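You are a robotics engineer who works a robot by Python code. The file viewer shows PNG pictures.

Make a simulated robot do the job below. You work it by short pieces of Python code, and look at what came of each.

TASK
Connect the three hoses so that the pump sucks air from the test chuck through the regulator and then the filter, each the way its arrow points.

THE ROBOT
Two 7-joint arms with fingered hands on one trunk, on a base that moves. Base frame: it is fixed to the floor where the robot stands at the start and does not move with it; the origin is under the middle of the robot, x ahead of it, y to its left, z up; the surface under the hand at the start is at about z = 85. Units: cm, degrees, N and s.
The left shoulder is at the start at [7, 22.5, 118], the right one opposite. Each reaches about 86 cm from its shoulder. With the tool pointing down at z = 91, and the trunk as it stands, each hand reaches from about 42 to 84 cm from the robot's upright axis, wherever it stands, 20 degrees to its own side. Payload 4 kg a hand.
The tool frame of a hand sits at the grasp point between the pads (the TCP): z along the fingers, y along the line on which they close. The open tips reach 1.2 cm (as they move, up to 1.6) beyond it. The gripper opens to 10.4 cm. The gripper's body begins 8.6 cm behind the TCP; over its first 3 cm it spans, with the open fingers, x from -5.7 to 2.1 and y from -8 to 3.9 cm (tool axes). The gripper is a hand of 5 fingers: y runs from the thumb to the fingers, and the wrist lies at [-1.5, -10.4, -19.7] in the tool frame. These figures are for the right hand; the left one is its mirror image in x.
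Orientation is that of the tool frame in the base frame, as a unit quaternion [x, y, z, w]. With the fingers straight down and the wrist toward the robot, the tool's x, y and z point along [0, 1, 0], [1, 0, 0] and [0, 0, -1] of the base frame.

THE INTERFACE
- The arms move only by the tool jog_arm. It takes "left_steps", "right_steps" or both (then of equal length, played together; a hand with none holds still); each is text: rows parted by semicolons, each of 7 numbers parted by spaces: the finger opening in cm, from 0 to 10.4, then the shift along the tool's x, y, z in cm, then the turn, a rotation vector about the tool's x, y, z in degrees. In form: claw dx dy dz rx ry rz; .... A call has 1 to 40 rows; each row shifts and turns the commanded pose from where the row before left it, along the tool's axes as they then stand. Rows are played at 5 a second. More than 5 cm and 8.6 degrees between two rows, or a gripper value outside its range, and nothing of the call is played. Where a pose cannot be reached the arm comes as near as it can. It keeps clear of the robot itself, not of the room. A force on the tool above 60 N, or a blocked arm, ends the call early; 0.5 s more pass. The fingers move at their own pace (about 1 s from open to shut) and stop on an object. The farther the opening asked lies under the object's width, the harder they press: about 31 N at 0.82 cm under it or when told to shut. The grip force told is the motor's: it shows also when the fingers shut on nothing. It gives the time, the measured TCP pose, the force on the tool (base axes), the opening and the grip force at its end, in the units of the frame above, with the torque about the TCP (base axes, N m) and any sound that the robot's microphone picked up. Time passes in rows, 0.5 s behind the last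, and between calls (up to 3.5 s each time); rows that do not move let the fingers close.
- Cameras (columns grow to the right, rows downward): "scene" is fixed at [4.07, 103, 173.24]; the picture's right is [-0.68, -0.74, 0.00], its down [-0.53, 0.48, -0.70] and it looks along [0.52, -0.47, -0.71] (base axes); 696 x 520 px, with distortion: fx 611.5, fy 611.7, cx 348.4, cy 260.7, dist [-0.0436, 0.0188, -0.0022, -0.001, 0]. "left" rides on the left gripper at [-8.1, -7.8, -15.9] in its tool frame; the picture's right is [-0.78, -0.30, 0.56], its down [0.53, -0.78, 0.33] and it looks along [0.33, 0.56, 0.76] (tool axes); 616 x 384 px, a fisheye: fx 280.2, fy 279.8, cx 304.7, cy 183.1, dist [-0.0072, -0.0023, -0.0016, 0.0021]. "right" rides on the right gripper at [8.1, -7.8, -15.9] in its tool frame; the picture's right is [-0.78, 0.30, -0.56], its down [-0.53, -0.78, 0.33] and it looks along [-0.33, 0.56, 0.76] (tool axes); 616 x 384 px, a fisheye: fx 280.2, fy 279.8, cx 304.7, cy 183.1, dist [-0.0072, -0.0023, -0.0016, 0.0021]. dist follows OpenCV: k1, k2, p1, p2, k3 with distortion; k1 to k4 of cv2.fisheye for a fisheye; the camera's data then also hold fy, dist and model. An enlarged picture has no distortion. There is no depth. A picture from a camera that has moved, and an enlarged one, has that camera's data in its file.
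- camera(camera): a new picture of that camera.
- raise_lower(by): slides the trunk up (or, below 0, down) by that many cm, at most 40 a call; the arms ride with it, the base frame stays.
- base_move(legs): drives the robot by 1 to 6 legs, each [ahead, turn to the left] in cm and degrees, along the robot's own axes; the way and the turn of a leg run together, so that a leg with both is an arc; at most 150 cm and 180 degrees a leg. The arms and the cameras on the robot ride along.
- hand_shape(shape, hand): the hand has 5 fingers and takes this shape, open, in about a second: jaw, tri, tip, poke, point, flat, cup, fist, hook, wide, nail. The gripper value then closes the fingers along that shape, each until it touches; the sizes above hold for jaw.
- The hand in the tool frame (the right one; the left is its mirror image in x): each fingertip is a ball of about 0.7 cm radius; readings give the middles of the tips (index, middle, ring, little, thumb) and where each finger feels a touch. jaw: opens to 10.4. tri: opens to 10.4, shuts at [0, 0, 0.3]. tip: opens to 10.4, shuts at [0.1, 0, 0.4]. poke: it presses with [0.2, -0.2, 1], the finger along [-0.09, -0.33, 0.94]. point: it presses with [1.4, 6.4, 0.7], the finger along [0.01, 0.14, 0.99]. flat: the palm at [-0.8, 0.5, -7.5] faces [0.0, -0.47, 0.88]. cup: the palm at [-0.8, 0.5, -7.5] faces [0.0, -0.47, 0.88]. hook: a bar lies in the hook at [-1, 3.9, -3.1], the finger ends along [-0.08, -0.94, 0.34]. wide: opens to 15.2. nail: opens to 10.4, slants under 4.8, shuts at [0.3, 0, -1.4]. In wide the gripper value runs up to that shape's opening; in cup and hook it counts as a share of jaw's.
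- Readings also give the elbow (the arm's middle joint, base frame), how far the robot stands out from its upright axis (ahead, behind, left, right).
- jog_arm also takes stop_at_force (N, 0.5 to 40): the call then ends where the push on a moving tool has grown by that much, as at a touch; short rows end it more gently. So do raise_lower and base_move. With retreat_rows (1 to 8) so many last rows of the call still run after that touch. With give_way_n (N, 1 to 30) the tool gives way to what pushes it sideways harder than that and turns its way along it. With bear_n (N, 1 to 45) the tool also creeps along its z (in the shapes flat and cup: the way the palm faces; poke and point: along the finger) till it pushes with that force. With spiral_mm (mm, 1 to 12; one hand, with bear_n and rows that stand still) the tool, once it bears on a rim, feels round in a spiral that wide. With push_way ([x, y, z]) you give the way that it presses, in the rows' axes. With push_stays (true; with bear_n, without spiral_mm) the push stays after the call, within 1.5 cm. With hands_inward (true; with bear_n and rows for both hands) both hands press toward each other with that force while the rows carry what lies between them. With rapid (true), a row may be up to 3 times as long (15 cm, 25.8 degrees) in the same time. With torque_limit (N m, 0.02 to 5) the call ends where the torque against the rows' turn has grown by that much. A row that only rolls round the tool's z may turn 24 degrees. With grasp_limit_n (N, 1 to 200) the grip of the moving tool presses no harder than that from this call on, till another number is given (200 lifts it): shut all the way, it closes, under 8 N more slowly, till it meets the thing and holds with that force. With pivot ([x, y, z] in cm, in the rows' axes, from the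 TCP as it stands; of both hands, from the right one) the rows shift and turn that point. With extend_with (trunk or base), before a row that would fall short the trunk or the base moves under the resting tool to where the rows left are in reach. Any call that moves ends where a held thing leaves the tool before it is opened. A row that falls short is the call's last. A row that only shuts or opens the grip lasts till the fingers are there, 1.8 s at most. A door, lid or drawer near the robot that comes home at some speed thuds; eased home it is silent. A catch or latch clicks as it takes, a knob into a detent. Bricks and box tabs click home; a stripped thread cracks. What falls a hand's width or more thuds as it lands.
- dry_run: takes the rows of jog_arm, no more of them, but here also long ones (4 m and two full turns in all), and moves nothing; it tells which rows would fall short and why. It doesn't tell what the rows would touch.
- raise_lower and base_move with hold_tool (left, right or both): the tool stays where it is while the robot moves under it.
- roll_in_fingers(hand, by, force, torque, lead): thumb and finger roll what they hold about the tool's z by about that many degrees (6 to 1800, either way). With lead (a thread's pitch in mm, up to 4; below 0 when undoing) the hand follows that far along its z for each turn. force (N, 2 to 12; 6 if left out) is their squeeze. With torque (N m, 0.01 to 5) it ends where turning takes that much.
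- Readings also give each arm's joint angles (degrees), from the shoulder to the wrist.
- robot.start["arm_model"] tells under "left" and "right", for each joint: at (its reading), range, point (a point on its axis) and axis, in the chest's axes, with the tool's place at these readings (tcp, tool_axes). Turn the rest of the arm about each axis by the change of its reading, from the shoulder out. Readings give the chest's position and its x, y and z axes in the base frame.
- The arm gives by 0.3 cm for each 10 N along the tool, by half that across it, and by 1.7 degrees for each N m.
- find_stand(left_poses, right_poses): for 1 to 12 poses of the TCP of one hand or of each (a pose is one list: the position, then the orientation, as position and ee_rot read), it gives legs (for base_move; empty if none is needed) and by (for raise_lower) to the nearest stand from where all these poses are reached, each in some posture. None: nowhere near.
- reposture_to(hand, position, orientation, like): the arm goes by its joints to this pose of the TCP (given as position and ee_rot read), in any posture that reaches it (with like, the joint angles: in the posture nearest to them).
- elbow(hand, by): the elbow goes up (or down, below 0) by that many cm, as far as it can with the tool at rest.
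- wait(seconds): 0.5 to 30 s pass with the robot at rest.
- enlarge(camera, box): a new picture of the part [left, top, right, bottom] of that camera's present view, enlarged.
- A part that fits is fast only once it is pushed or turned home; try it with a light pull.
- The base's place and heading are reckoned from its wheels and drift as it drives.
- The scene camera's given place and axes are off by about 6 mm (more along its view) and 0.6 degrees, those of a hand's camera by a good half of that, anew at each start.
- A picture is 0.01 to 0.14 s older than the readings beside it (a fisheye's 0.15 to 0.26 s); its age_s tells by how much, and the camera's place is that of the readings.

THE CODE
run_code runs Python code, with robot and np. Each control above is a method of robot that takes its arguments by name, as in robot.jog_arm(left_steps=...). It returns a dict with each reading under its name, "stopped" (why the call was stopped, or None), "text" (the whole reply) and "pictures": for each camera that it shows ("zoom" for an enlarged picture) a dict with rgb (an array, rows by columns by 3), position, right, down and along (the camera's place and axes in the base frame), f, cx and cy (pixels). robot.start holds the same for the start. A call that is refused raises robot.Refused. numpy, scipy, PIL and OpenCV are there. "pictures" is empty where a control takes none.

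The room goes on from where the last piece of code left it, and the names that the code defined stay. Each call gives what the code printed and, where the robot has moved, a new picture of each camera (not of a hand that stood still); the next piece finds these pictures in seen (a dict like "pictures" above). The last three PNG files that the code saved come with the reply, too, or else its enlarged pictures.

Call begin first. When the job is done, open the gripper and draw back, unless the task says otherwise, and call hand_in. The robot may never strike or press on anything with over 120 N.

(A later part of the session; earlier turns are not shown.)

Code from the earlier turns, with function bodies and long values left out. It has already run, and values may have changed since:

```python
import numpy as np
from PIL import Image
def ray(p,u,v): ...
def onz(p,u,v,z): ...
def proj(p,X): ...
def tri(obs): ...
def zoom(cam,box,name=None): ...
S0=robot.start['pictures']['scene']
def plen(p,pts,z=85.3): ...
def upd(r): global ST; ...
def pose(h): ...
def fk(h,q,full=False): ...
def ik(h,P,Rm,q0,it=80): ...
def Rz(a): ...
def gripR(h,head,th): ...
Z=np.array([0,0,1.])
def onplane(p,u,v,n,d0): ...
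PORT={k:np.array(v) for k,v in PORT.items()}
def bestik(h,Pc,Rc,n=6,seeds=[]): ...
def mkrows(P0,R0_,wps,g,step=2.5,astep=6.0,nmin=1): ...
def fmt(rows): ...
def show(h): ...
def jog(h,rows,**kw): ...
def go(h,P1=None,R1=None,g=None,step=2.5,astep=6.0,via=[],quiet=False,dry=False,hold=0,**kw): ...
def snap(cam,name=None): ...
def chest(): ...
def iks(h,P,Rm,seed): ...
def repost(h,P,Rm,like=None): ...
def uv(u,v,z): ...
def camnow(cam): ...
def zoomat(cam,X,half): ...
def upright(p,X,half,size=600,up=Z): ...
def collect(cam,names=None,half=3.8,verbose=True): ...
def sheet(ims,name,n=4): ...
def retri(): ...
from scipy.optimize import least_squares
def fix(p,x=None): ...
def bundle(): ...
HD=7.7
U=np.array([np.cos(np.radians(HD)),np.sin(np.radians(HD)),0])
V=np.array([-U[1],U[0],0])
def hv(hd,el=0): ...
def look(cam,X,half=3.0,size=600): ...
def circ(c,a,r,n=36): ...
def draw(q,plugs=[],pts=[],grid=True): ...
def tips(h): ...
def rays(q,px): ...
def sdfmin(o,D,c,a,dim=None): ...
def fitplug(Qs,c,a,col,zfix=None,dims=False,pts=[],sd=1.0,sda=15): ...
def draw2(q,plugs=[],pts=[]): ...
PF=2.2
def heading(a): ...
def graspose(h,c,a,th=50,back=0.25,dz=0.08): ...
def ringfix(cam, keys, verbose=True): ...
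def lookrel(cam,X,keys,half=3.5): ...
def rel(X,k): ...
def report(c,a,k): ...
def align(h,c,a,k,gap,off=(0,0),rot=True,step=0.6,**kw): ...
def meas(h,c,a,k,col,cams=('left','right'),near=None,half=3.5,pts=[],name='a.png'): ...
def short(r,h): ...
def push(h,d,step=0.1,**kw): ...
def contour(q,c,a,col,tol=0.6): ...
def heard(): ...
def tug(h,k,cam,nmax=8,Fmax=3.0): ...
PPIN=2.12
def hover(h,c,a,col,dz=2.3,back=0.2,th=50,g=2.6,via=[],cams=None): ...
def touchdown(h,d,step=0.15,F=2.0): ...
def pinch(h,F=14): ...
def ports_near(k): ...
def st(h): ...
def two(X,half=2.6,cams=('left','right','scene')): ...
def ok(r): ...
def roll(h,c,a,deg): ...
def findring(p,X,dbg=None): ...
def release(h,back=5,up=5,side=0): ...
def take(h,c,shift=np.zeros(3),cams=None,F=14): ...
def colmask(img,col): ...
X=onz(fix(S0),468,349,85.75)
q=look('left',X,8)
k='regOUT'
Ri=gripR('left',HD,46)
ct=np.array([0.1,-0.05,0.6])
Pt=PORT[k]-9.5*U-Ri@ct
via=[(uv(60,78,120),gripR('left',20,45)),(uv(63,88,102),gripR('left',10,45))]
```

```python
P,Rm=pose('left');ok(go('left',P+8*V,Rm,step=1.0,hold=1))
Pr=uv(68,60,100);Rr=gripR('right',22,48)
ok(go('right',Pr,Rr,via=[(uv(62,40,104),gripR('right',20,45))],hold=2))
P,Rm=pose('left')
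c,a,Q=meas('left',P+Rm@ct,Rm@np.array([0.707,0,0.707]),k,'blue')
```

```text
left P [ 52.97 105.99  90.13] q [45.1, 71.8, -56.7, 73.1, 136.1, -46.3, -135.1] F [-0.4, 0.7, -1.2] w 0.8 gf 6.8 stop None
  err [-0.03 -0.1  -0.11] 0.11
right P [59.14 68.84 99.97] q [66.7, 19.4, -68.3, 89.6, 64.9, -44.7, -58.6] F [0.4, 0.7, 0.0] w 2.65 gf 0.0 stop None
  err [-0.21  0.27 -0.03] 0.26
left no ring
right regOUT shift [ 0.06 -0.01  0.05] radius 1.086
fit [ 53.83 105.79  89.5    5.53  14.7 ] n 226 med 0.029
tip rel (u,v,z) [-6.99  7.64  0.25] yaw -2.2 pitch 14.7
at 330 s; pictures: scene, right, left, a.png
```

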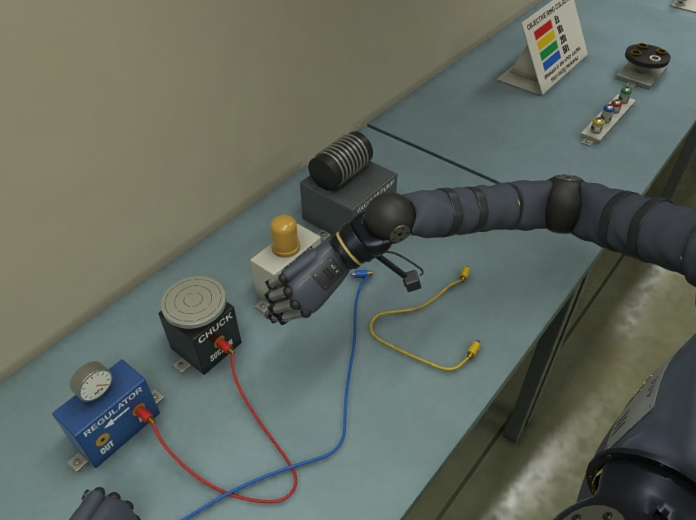

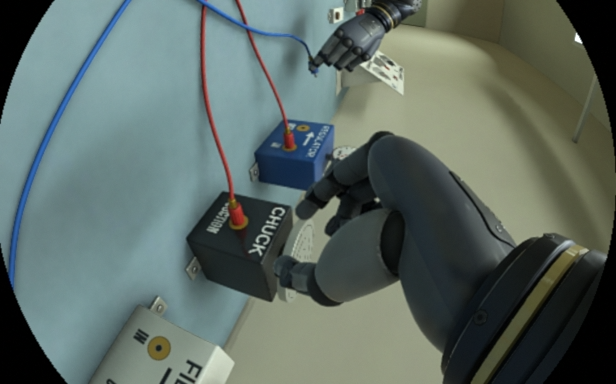

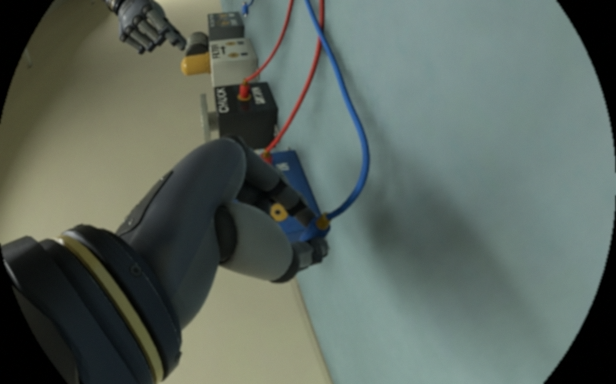

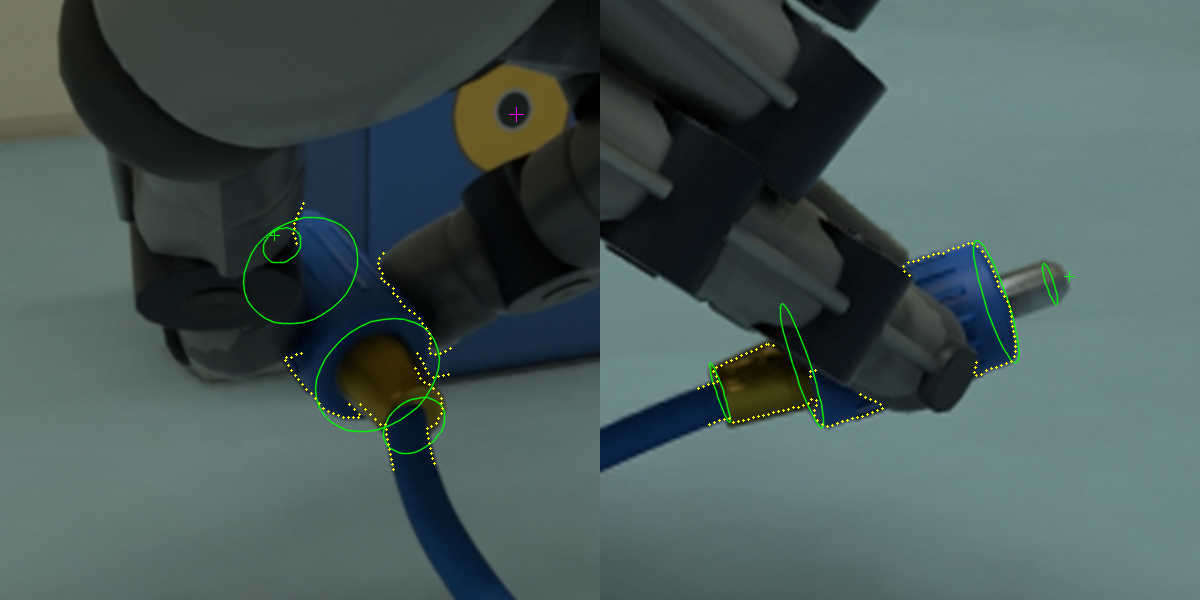

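```python
P,Rm=pose('left');Rm=gripR('left',HD,47)
ok(go('left',np.array([P[0],P[1],87.3]),Rm,step=0.6,hold=1))
jog('left',[[0,0,0,0,0,0,0]]*2,grasp_limit_n=5)
touchdown('left',1.6,0.08,3.0);st('left')
P,Rm=pose('left');X=P+Rm@ct
im=two(X,2.8,('left','right'))
ok(go('left',P+1.0*Z,Rm,step=0.2,quiet=True))
jog('left',[[0,0,0,0,0,0,0]]*4,grasp_limit_n=16);st('left')
P,Rm=pose('left');ok(go('left',np.array([P[0],P[1],90.1])+3*V,Rm,step=0.6,hold=1))
P,Rm=pose('left')
c,a,Q=meas('left',P+Rm@ct,hv(HD,3),k,'blue')
sheet(im,'b.png',2)
```

```text
left P [ 53.09 105.92  87.33] q [41.2, 68.9, -55.1, 69.6, 138.2, -45.3, -140.7] F [0.2, -0.4, -0.1] w 0.77 gf 7.0 stop None
  err [0.18 0.01 0.03] 0.52
down to [ 52.88 105.93  86.29] True [[-0.04, 0.65, 0.48], None, None, None, [0.01, -0.71, 0.37]] [0.2, 0.1, 1.9]
  w 0.84 gf 4.0 tips [-0.1, 1.21, 0.5] [0.18, -1.24, 0.25] touch [[-0.04, 0.65, 0.48], [0.01, -0.71, 0.37]] F [0.2, 0.1, 1.9] stopped in row 16 (left hand): the force on the tool changed by as much as was asked; the commanded pose now lies on the row's line, as far along as the tool got
  w 0.8 gf 7.0 tips [-0.09, 1.11, 0.38] [-0.03, -1.27, 0.26] touch [[-0.16, 0.55, 0.44], [-0.2, -0.74, 0.51]] F [-0.9, -0.3, -0.3] None
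left P [ 52.58 108.88  90.16] q [42.6, 70.7, -52.5, 66.7, 137.6, -51.1, -140.1] F [0.0, -0.9, 0.4] w 0.8 gf 7.7 stop None
  err [0.04 0.11 0.06] 0.16
left no ring
right regOUT shift [ 0.07 -0.02  0.03] radius 1.085
fit [ 53.33 108.61  89.35  19.08   0.9 ] n 229 med 0.037
tip rel (u,v,z) [-7.07 11.   -0.4 ] yaw 11.4 pitch 0.9
at 341 s; pictures: scene, left, a.png, b.png
```

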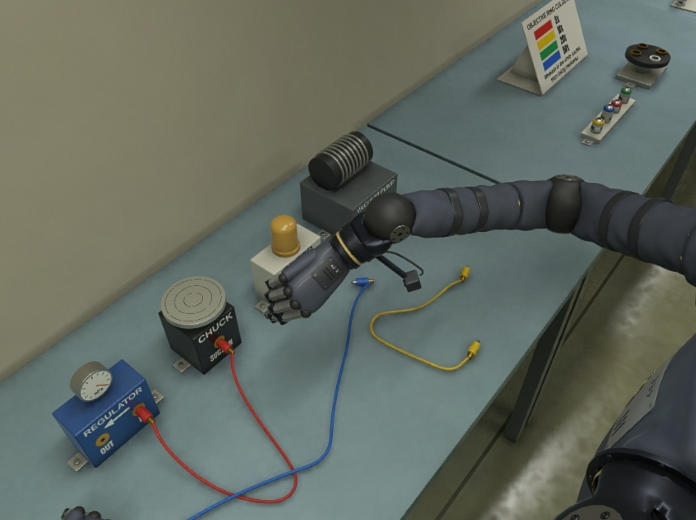

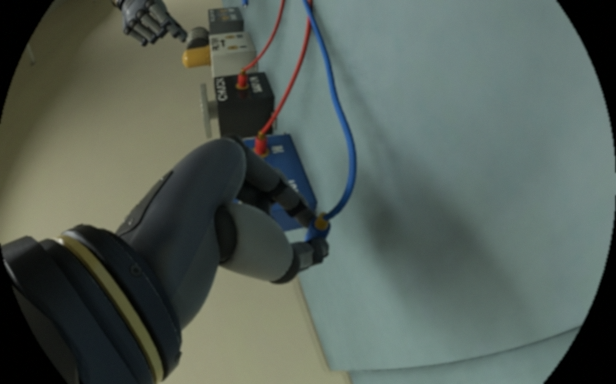

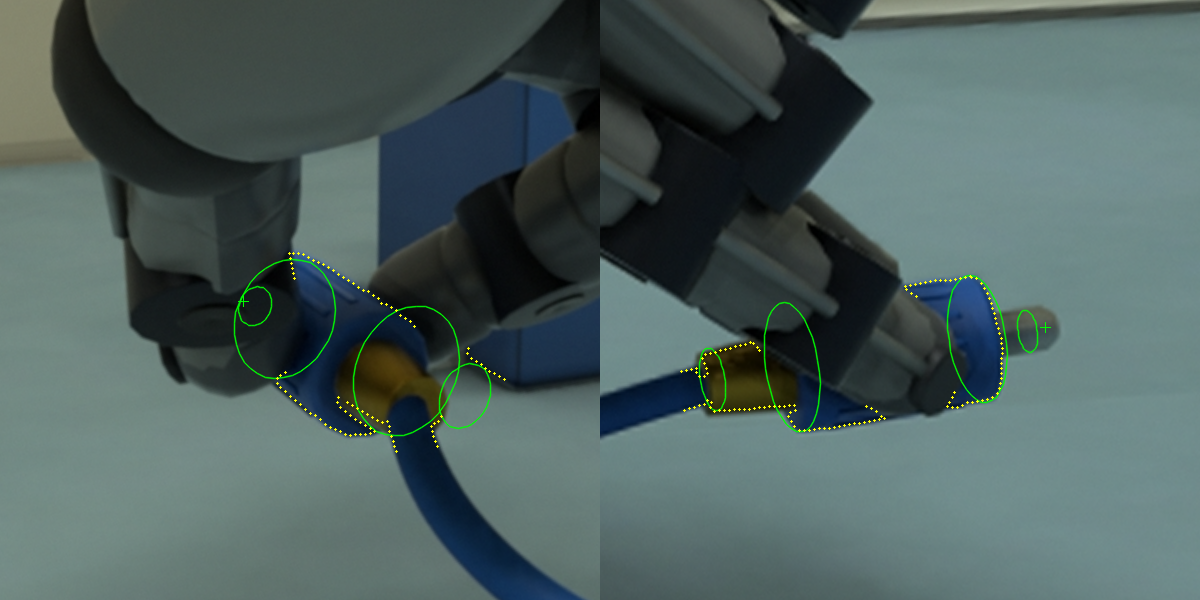

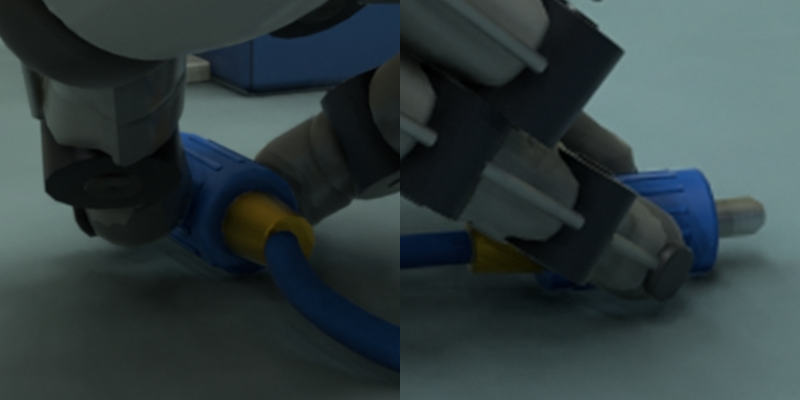

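```python
P,Rm=pose('left');ok(go('left',np.array([P[0],P[1],87.2]),Rm,step=0.6,hold=1))
touchdown('left',1.6,0.1,1.5)
jog('left',[[2.3,0,0,0,0,0,0]]*3)
P,Rm=pose('left');X=P+Rm@ct;X[2]=85.72
Q={n:look(n,X,3) for n in('left','right')}
sheet([draw2(q,[],tips('left')) for q in Q.values()],'a.png',2)
```

```text
left P [ 52.72 108.79  87.08] q [40.0, 67.8, -51.6, 63.2, 138.5, -50.9, -144.0] F [1.1, 0.1, 0.0] w 0.75 gf 7.4 stop None
  err [ 0.13 -0.07 -0.12] 0.11
down to [ 52.59 108.93  86.41] True [[-0.13, 0.66, 0.47], None, None, None, [-0.02, -0.71, 0.46]] [0.4, 0.4, 1.4]
at 346 s; pictures: scene, left, a.png
```

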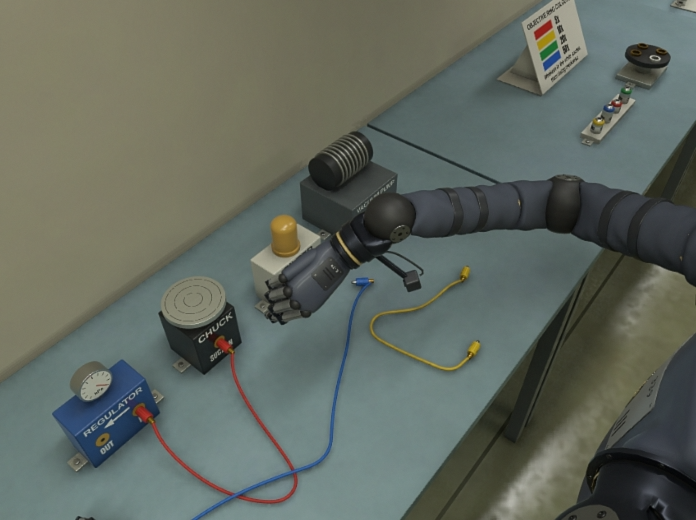

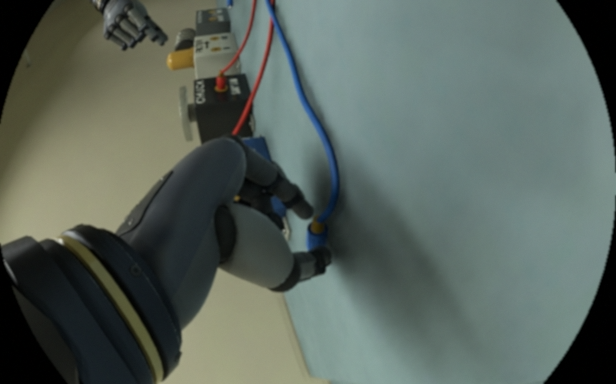

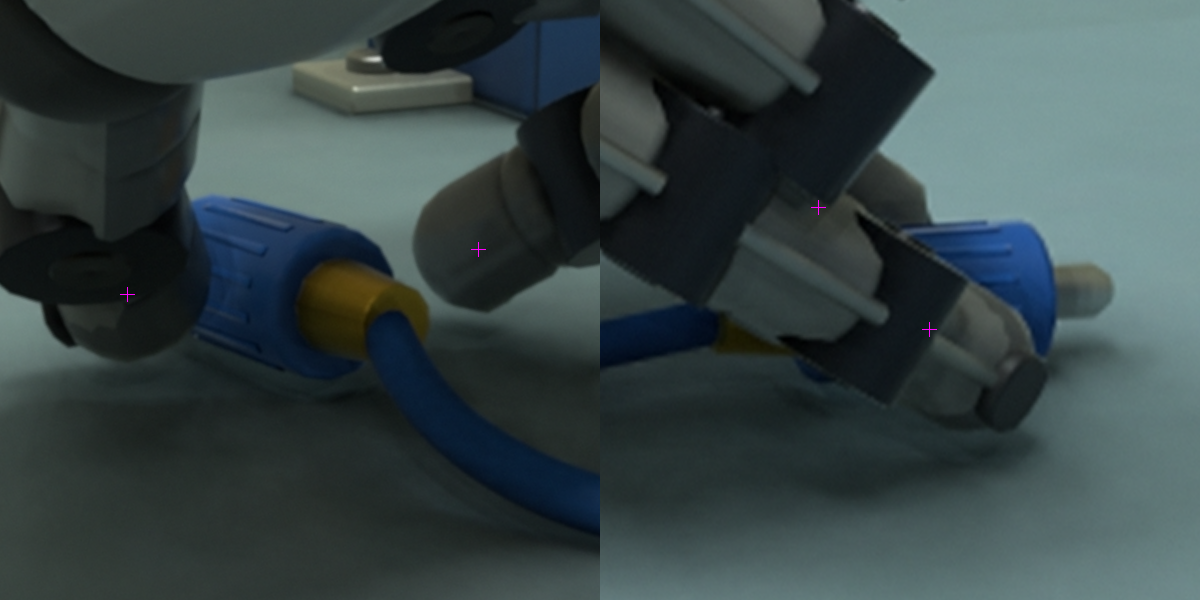

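```python
P,Rm=pose('left');go('left',P+0.2*V+0.1*U,Rm,quiet=True)
touchdown('left',1.0,0.08,2.5)
jog('left',[[0,0,0,0,0,0,0]]*5,grasp_limit_n=5);st('left')
P,Rm=pose('left');ok(go('left',P+1.0*Z,Rm,step=0.2,quiet=True))
jog('left',[[0,0,0,0,0,0,0]]*4,grasp_limit_n=16);st('left')
P,Rm=pose('left');ok(go('left',np.array([P[0],P[1],90.1]),Rm,step=0.6,hold=1))
upd(robot.wait(seconds=0.5));P,Rm=pose('left');X=P+Rm@ct
Q={n:lookrel(n,X+0.5*U,['regOUT'],3.0) for n in('left','right')}
sheet([q['rgb'] for q in Q.values()],'a.png',2)
```

```text
down to [ 52.65 108.96  86.09] True [[-0.3, 2.02, 1.24], None, None, None, [-0.32, -2.23, 1.21]] [0.4, 0.5, 0.5]
  w 1.16 gf 3.2 tips [-0.12, 1.37, 0.44] [0.03, -1.18, 0.31] touch [[-0.16, 1.09, 0.7], [0.05, -0.67, 0.42]] F [0.0, -0.2, 2.6] None
  w 1.17 gf 7.1 tips [-0.09, 1.35, 0.42] [0.03, -1.18, 0.31] touch [[-0.14, 0.91, 0.31], [0.08, -0.62, 0.26]] F [0.1, -0.2, -0.5] None
left P [ 52.54 109.06  90.2 ] q [41.3, 70.0, -50.1, 66.0, 136.3, -52.1, -139.8] F [0.3, -0.4, 0.5] w 1.17 gf 6.7 stop None
  err [-0.09 -0.14  0.1 ] 0.0
left no ring
right regOUT shift [ 0.07 -0.02  0.03] radius 1.088
at 355 s; pictures: scene, left, a.png
```

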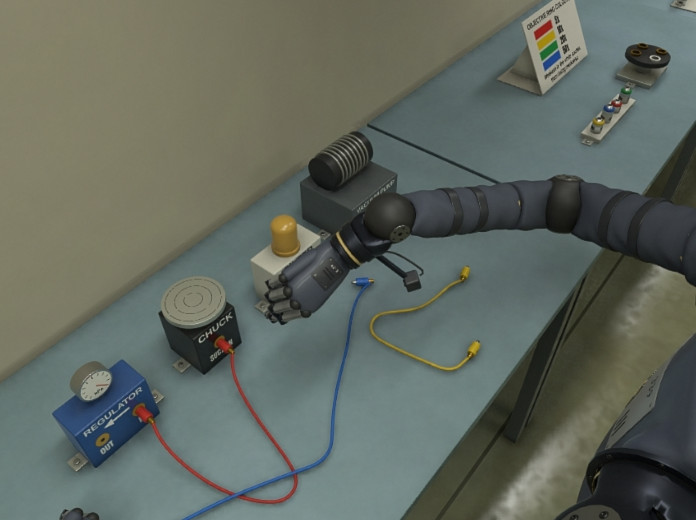

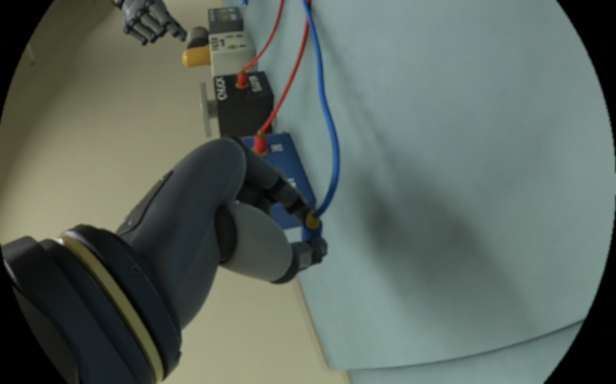

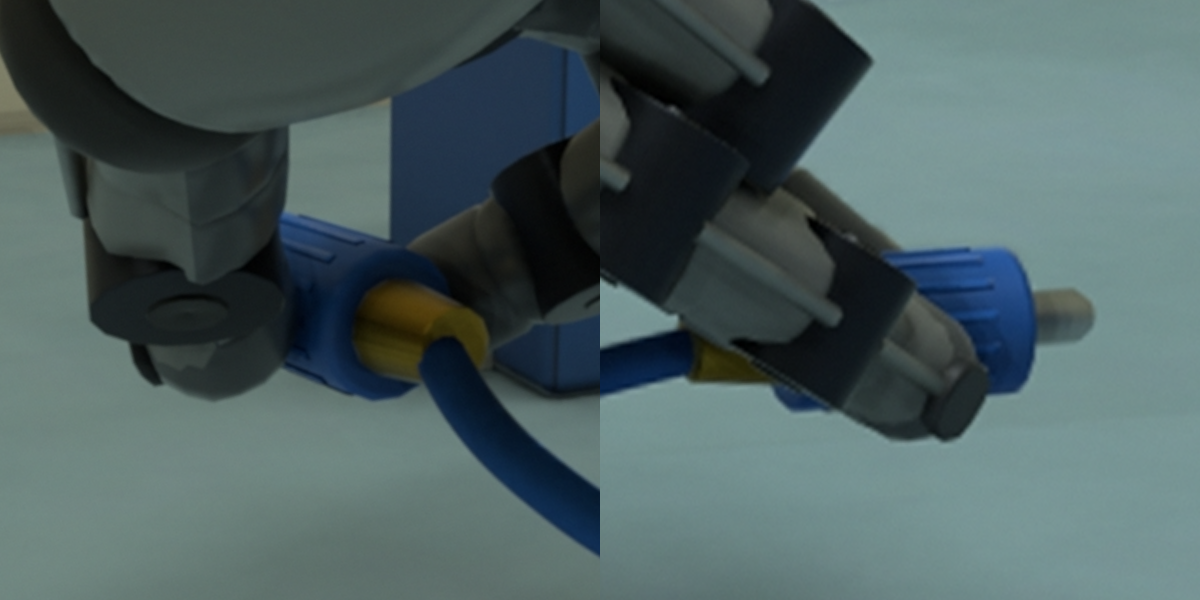

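```python
pts=[(Q['left'],-PF,458,345),(Q['left'],-1.2,396,325),(Q['right'],PPIN,493,316),(Q['right'],-PF,95,355)]
c,a=fitplug([Q['left'],Q['right']],X,hv(HD+8,0),'blue',pts=pts);report(c,a,k)
sheet([draw2(q,[(c,a)]) for q in Q.values()],'b.png',2)
P,Rm=pose('left');print(Rm.T@(c-P),Rm.T@a)
```

```text
fit [ 53.53 108.94  89.66  15.65  -3.08] n 283 med 0.064
tip rel (u,v,z) [-6.82 11.17 -0.24] yaw 8.0 pitch -3.1
[0.28 0.3  1.02] [ 0.64 -0.13  0.76]
at 355 s; pictures: b.png
```

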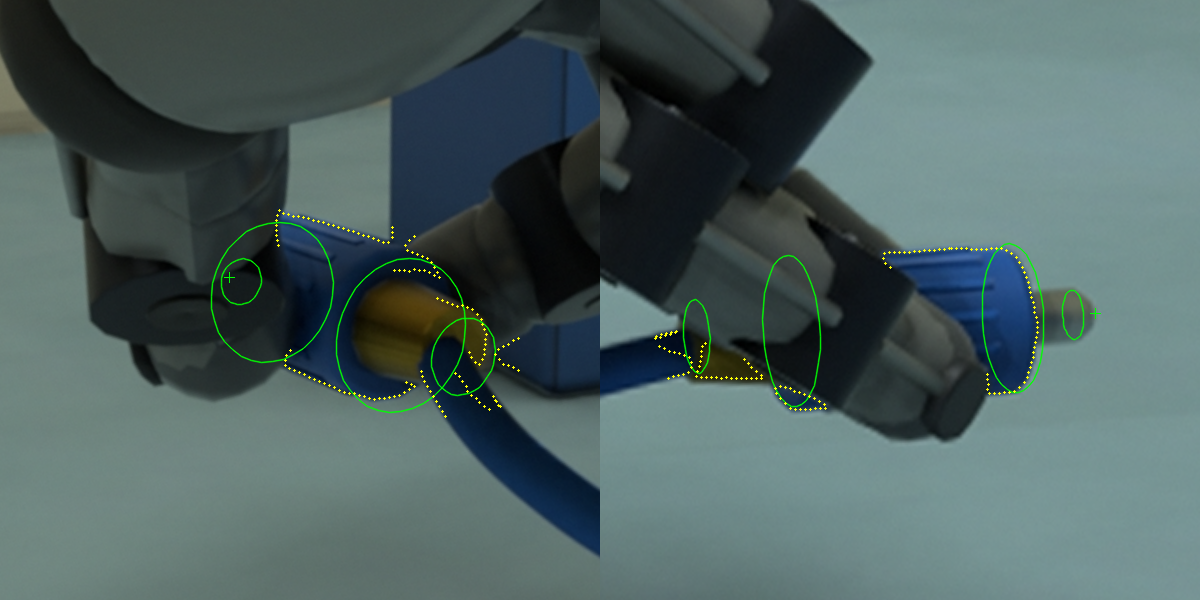

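```python
def reconcile(qa,pa,qb,pb):
    X,res=tri([(qa,*pa),(qb,*pb)]);o,d=ray(qa,*pa);e=X-o;s=e-(e@d)*d
    qa['position']=qa['position']+2*s;print('reconciled',2*s)
reconcile(Q['left'],(458,343),Q['right'],(95,353))
c,a=fitplug([Q['left'],Q['right']],X,hv(HD+8,0),'blue',pts=pts);report(c,a,k)
sheet([draw2(q,[(c,a)]) for q in Q.values()],'b.png',2)
c0,a0=c.copy(),a.copy()
# first sideways at the present distance, then in
c,a=align('left',c,a,k,6.0,step=0.8);st('left')
c,a=align('left',c,a,k,2.5,step=0.5,stop_at_force=4)
upd(robot.wait(seconds=0.5))
Q={n:lookrel(n,c+1.2*a,['regOUT'],3.6) for n in('left','right')}
sheet([draw(q,[(c,a)],[PORT[k]]) for q in Q.values()],'a.png',2)
```

```text
reconciled [-0.11 -0.06 -0.26]
fit [ 53.5  109.    89.54  17.95  -1.14] n 284 med 0.05
tip rel (u,v,z) [-6.84 11.32 -0.28] yaw 10.2 pitch -1.1
left P [54.9  98.57 90.39] q [42.8, 65.3, -50.6, 75.8, 128.6, -50.6, -135.0] F [-0.5, 0.3, 1.4] w 1.38 gf 7.0 stop None
  err [0.05 0.04 0.02] 0.16
  w 1.38 gf 7.0 tips [-0.17, 1.33, 0.22] [0.03, -1.18, 0.31] touch [[-0.12, 0.82, 0.33], [0.05, -0.77, 0.32]] F [-0.5, 0.3, 1.4] None
left P [58.33 99.07 90.27] q [48.2, 58.6, -50.8, 65.9, 125.2, -55.3, -135.4] F [0.8, 0.3, -1.2] w 1.1 gf 7.4 stop None
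  err [-0.04  0.03 -0.12] 0.16
left no ring
right regOUT shift [ 0.06 -0.01  0.04] radius 1.07
at 361 s; pictures: scene, left, b.png, a.png
```

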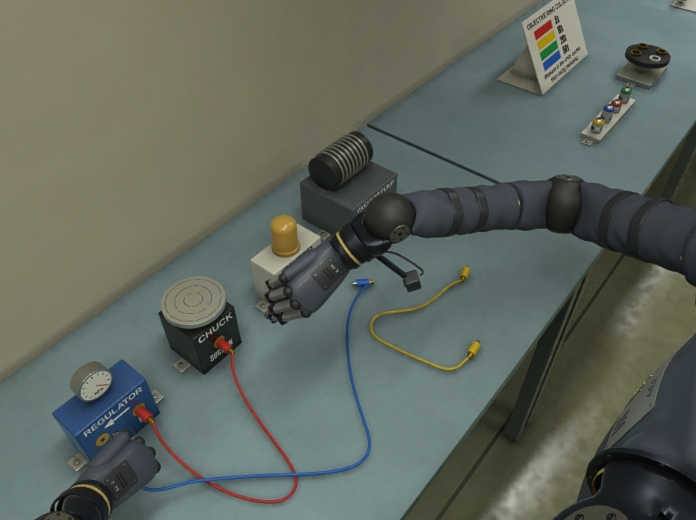

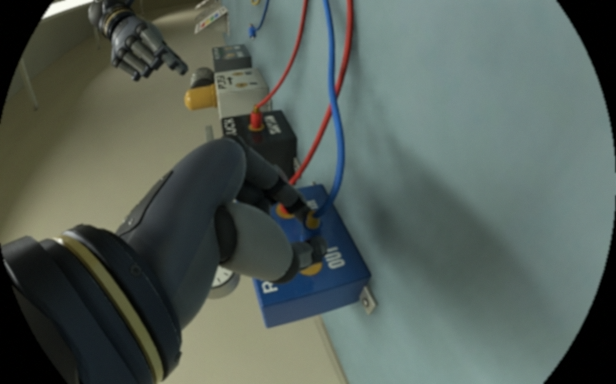

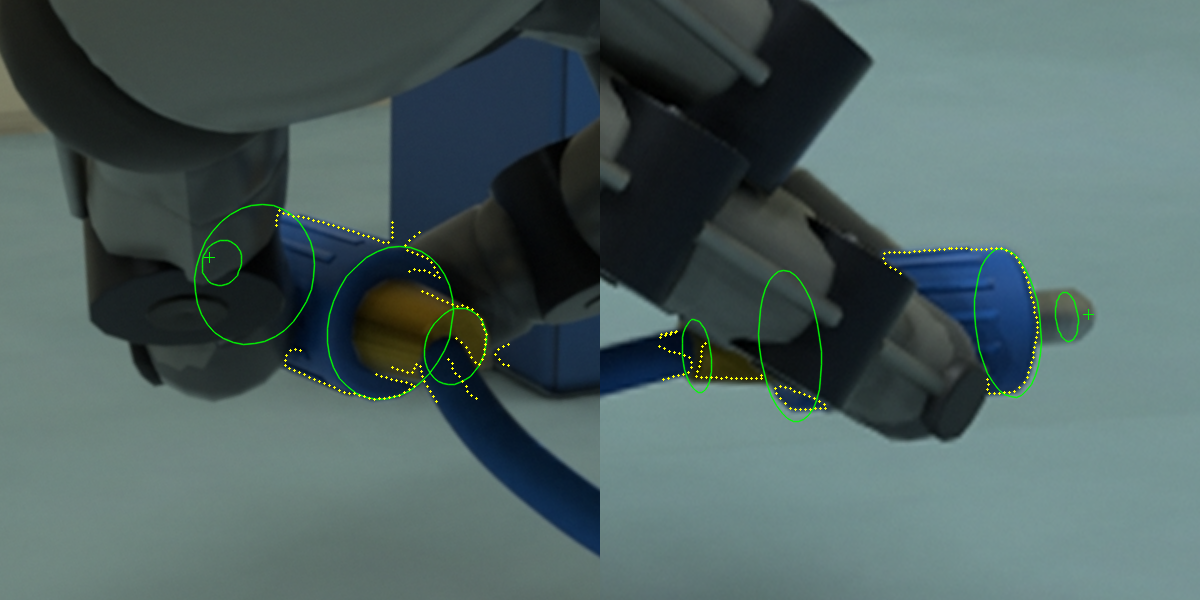

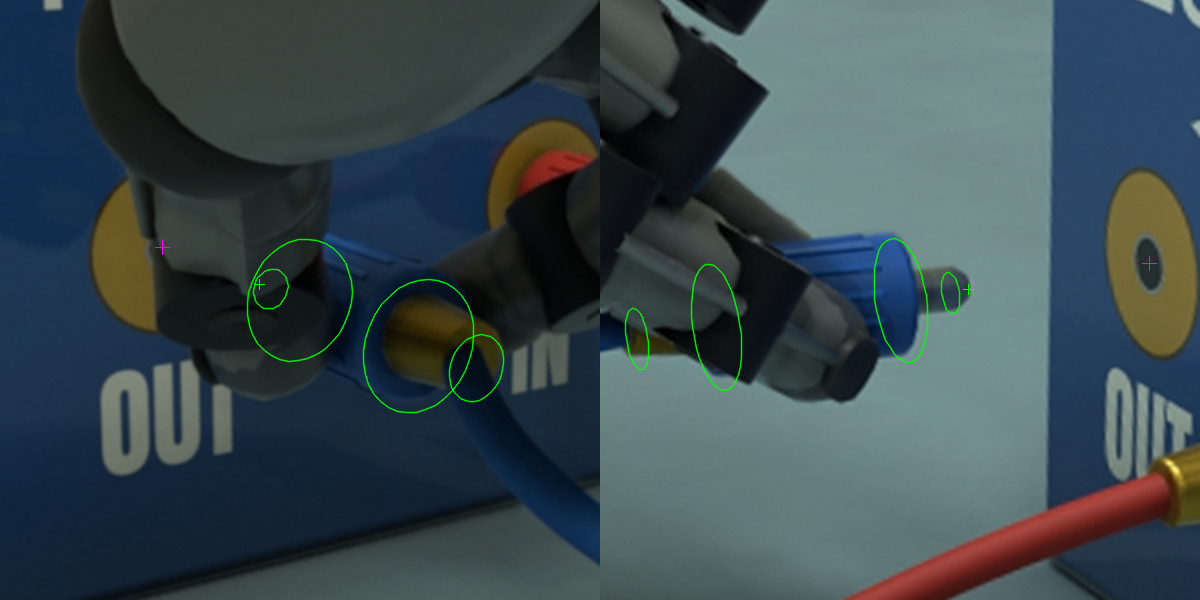

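```python
def setport(q,k,px):
    o,d=ray(q,*px);e=PORT[k]-o;s=e-(e@d)*d;q['position']=q['position']+s;q['shift']=q.get('shift',0)+s;return s
def ptfit(pts,c,a):
    def g(x):
        r=[]
        for q,s,u,v in pts:
            X=x[:3]+s*hv(*x[3:5]);r+=list((proj(q,X)[0]-[u,v])/q['f']*np.linalg.norm(X-q['position']))
        return np.array(r)
    s=least_squares(g,np.r_[c,heading(a),0]);print('res',s.fun.round(2));return s.x[:3],hv(*s.x[3:5])
print(setport(Q['left'],k,(165,255)))
pts=[(Q['left'],-PF,476,354),(Q['left'],-1.2,414,336),(Q['right'],PPIN,371,289),(Q['right'],-PF,32,328),(Q['right'],1.2,293,295)]
c,a=ptfit(pts,c,a);report(c,a,k)
sheet([draw(q,[(c,a)],[PORT[k]]) for q in Q.values()],'a.png',2)
```

```text
[0.03 0.02 0.1 ]
res [-0.01  0.05  0.05  0.06 -0.05 -0.01  0.03 -0.1   0.06 -0.  ]
tip rel (u,v,z) [-2.5   0.05  0.01] yaw -0.1 pitch -2.7
at 361 s; pictures: a.png
```

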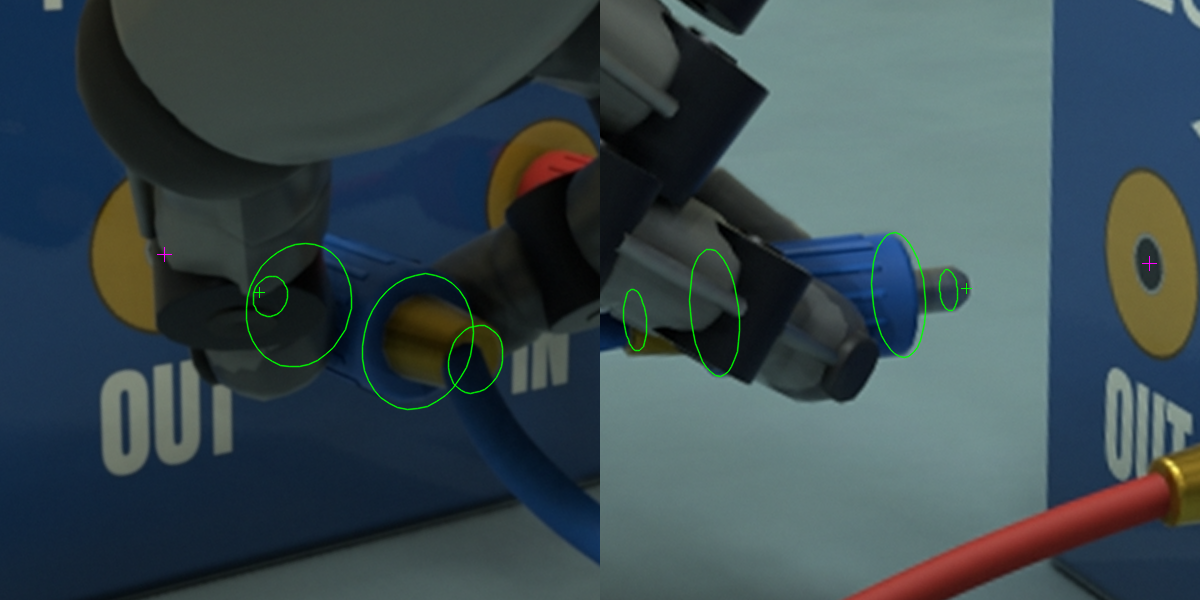

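```python
c,a=align('left',c,a,k,0.4,step=0.3,stop_at_force=4)
upd(robot.wait(seconds=0.5))
Q={n:lookrel(n,c+1.0*a,['regOUT'],2.8) for n in('left','right')}
sheet([draw(q,[(c,a)],[PORT[k]]) for q in Q.values()],'a.png',2)
```

```text
left P [60.44 99.17 90.14] q [49.1, 55.0, -49.5, 61.1, 124.8, -55.6, -139.4] F [-0.1, -0.7, 0.4] w 1.11 gf 6.7 stop None
  err [ 0.04 -0.13  0.01] 0.18
left no ring
right no ring
at 364 s; pictures: scene, left, a.png
```

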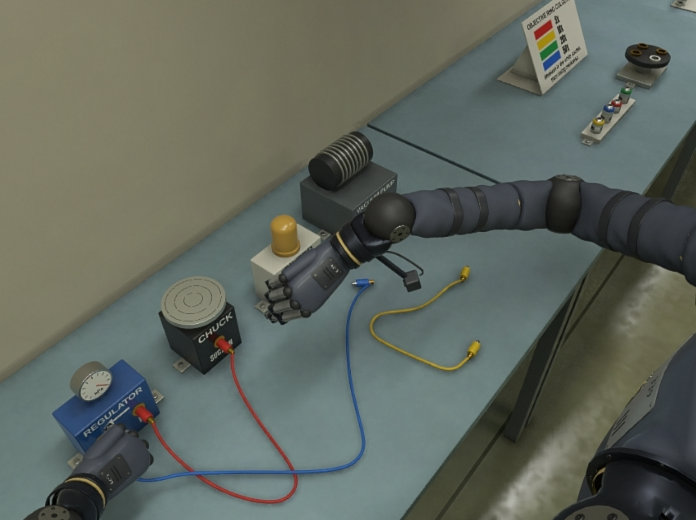

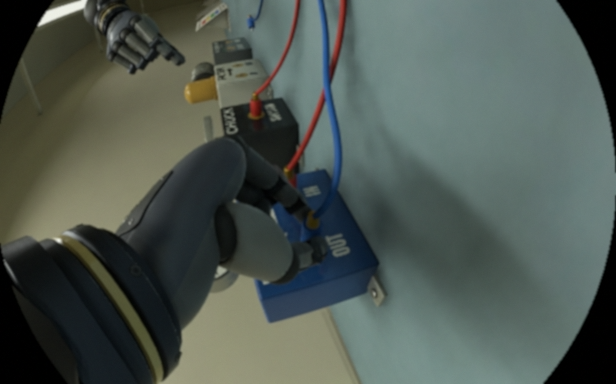

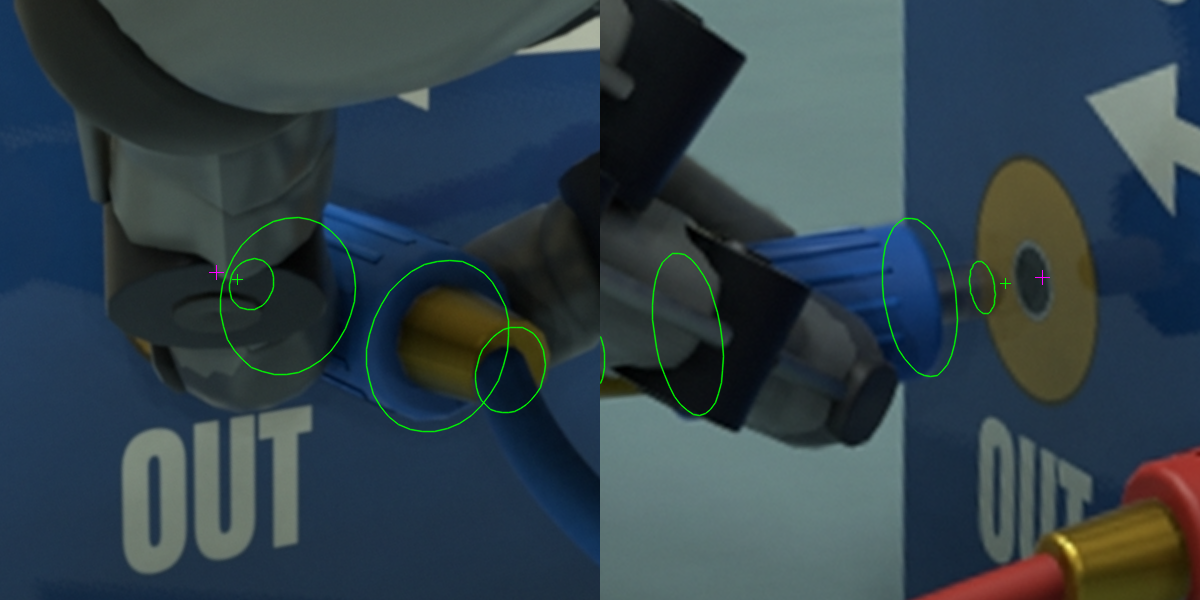

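```python
d=push('left',1.4,step=0.07,stop_at_force=4)
sheet([look('right',PORT[k]-0.8*U,2.4)['rgb'],look('left',PORT[k]-1.5*U,3.0)['rgb']],'a.png',2)
```

```text
moved [0.75 0.14 0.07]
time: 367.4
left_position: [61.15, 99.42, 90.2]
left_ee_rot: [0.904, -0.02, 0.428, 0.003]
left_contact_force: [-1.2, 0.3, -0.2]
left_torque: [0.05, 0.01, 0.0]
left_gripper_width: 1.1
left_grip_force: 16.0
left_fingertips: [[-0.06, 1.12, 0.3], [0.89, -0.19, -5.95], [2.48, -0.43, -6.53], [3.71, -0.53, -7.02], [0.03, -1.18, 0.31]]
left_touch: [[-0.07, 0.8, 0.28], -, -, -, [0.04, -0.71, 0.28]]
stopped in row 17 (left hand): the force on the tool changed by as much as was asked; the commanded pose now lies on the row's line, as far along as the tool got
at 367 s; pictures: scene, left, a.png
```

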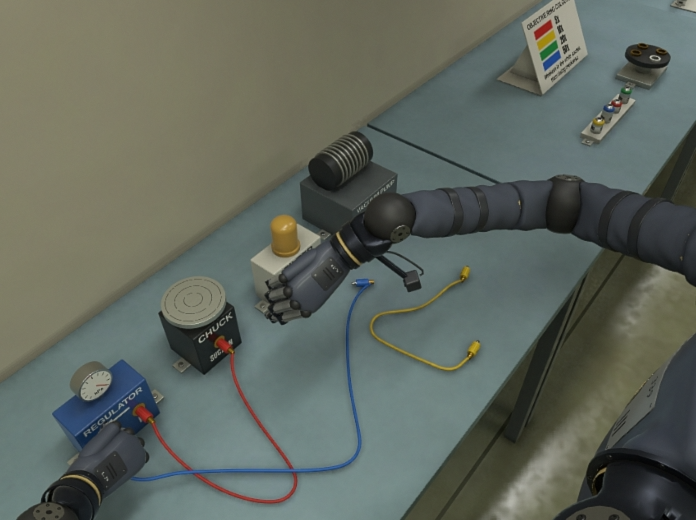

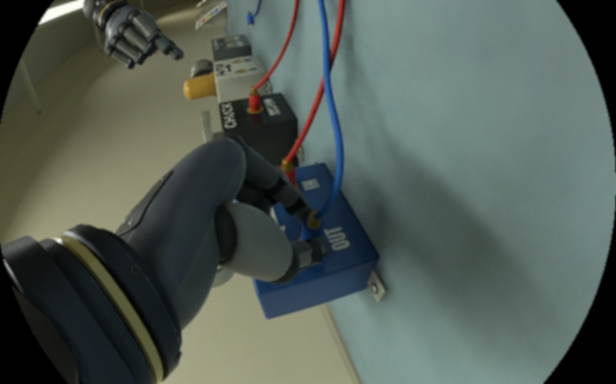

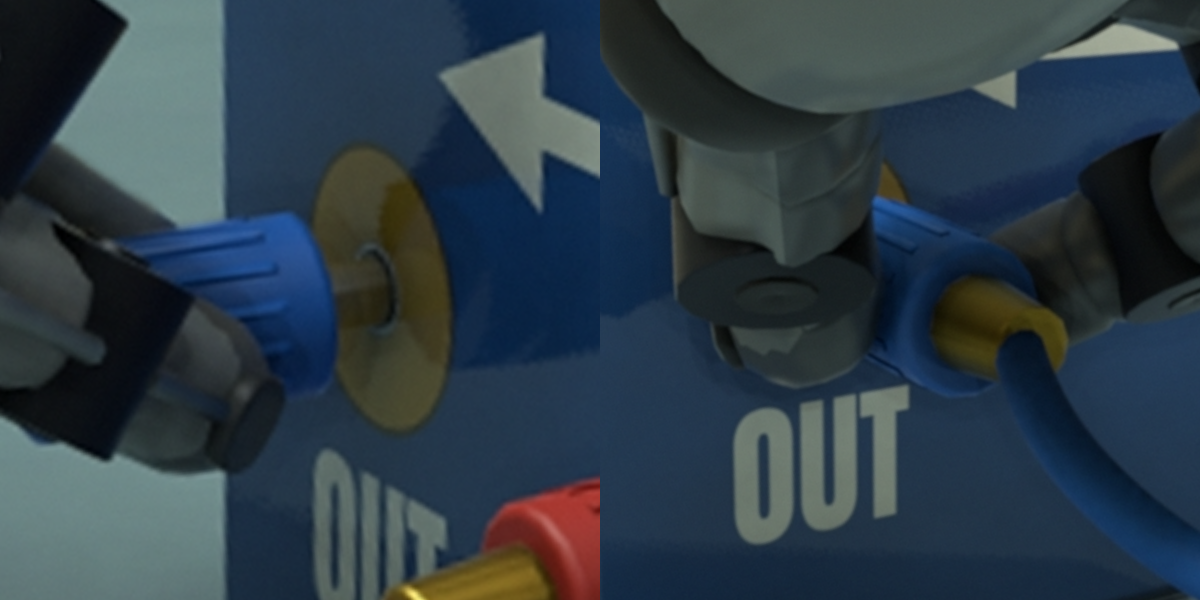

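```python
d=push('left',1.6,step=0.07,stop_at_force=16,grasp_limit_n=22)
sheet([look('right',PORT[k]-0.8*U,2.4)['rgb'],look('left',PORT[k]-1.5*U,3.0)['rgb']],'a.png',2)
```

```text
moved [ 0.87 -0.13  0.  ]
time: 372.1
left_position: [62.03, 99.41, 90.2]
left_ee_rot: [0.905, -0.022, 0.426, 0.005]
left_contact_force: [-13.0, 0.2, 0.3]
left_torque: [-0.04, 0.05, 0.07]
left_gripper_width: 1.09
left_grip_force: 22.0
left_fingertips: [[-0.32, 1.12, 0.39], [0.89, -0.19, -5.95], [2.48, -0.43, -6.53], [3.71, -0.53, -7.02], [-0.18, -1.09, 0.21]]
left_touch: [[-0.22, 0.97, 0.34], -, -, -, [-0.12, -0.61, 0.28]]
heard: snap
at 372 s; pictures: scene, left, a.png
```

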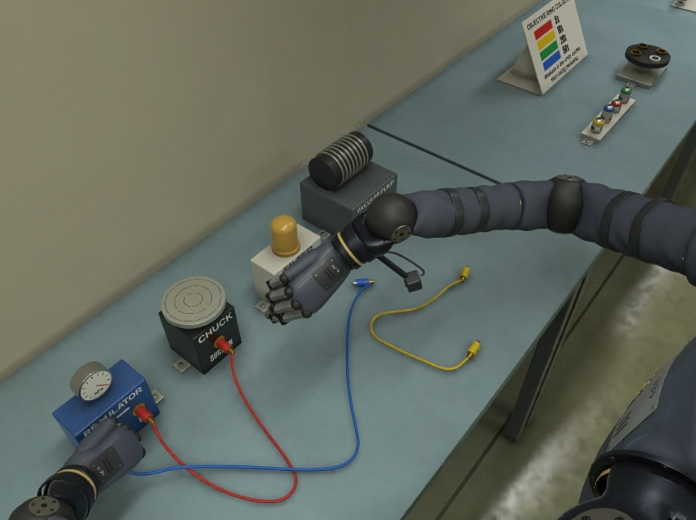

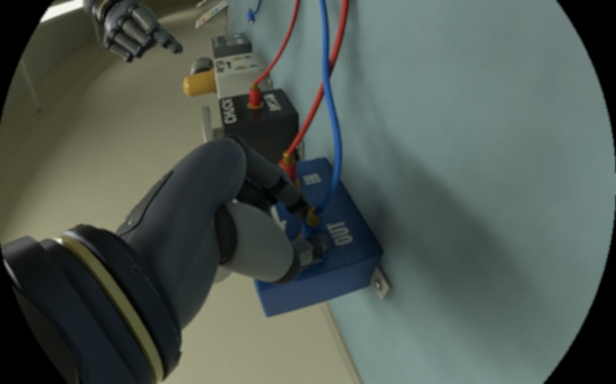

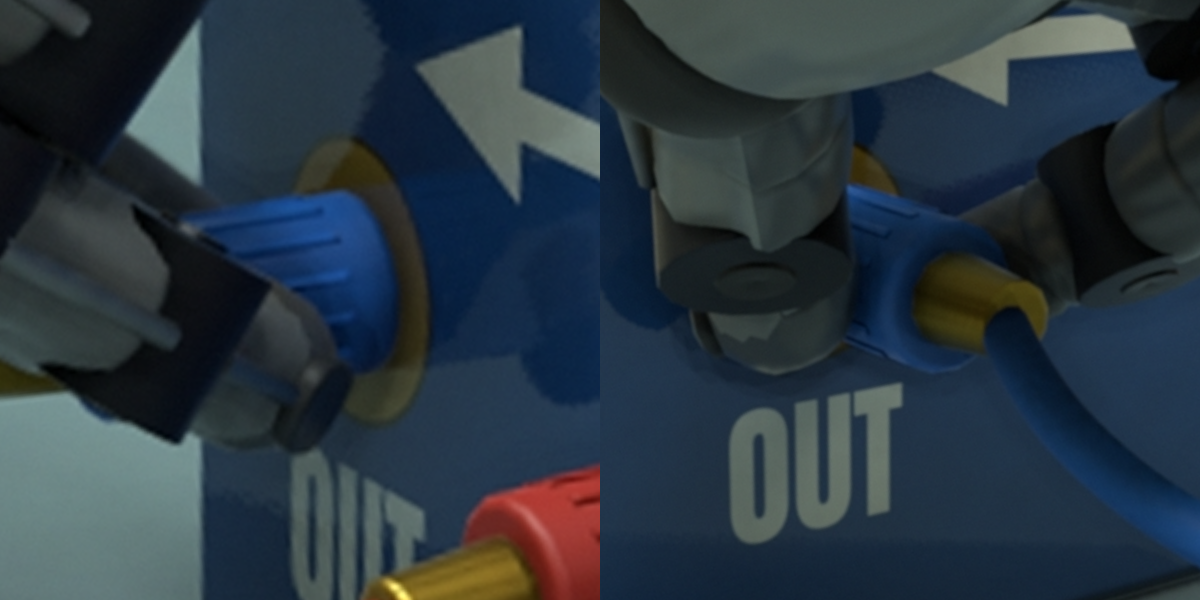

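```python
P,Rm=pose('left');go('left',P-0.55*U,Rm,step=0.1,quiet=True,grasp_limit_n=16)
im1=tug('left',k,'right',9,2.3)
release('left',6,7)
upd(robot.wait(seconds=0.5))
sheet([im1,look('right',PORT[k]-1.2*U-3*V,4)['rgb'],look('left',PORT[k]-1.2*U-3*V,6)['rgb']],'a.png',3)
X=onz(fix(S0),363,283,85.75);print(X)
q=look('scene',X,4);Image.fromarray(q['rgb']).save('b.png');qs=q
```

```text
0 pull -5.2 [-5.14 -0.78 -8.97] 16.2 0.5 []
1 pull 0.25 [-0.04  2.19 -6.58] 15.8 0.55 []
2 pull 0.55 [ 0.2   2.62 -6.63] 16.4 0.55 []
3 pull 2.45 [ 2.09  2.84 -7.02] 16.2 0.54 []
left P [55.98 98.35 96.62] q [48.4, 67.6, -48.4, 79.8, 125.4, -53.1, -127.8] F [-0.6, -0.2, 0.5] w 3.09 gf 0.1 stop None
  err [-0.03 -0.27  0.07] 0.0
[] []
[62.58 46.88 85.75]
at 387 s; pictures: scene, left, a.png, b.png
```

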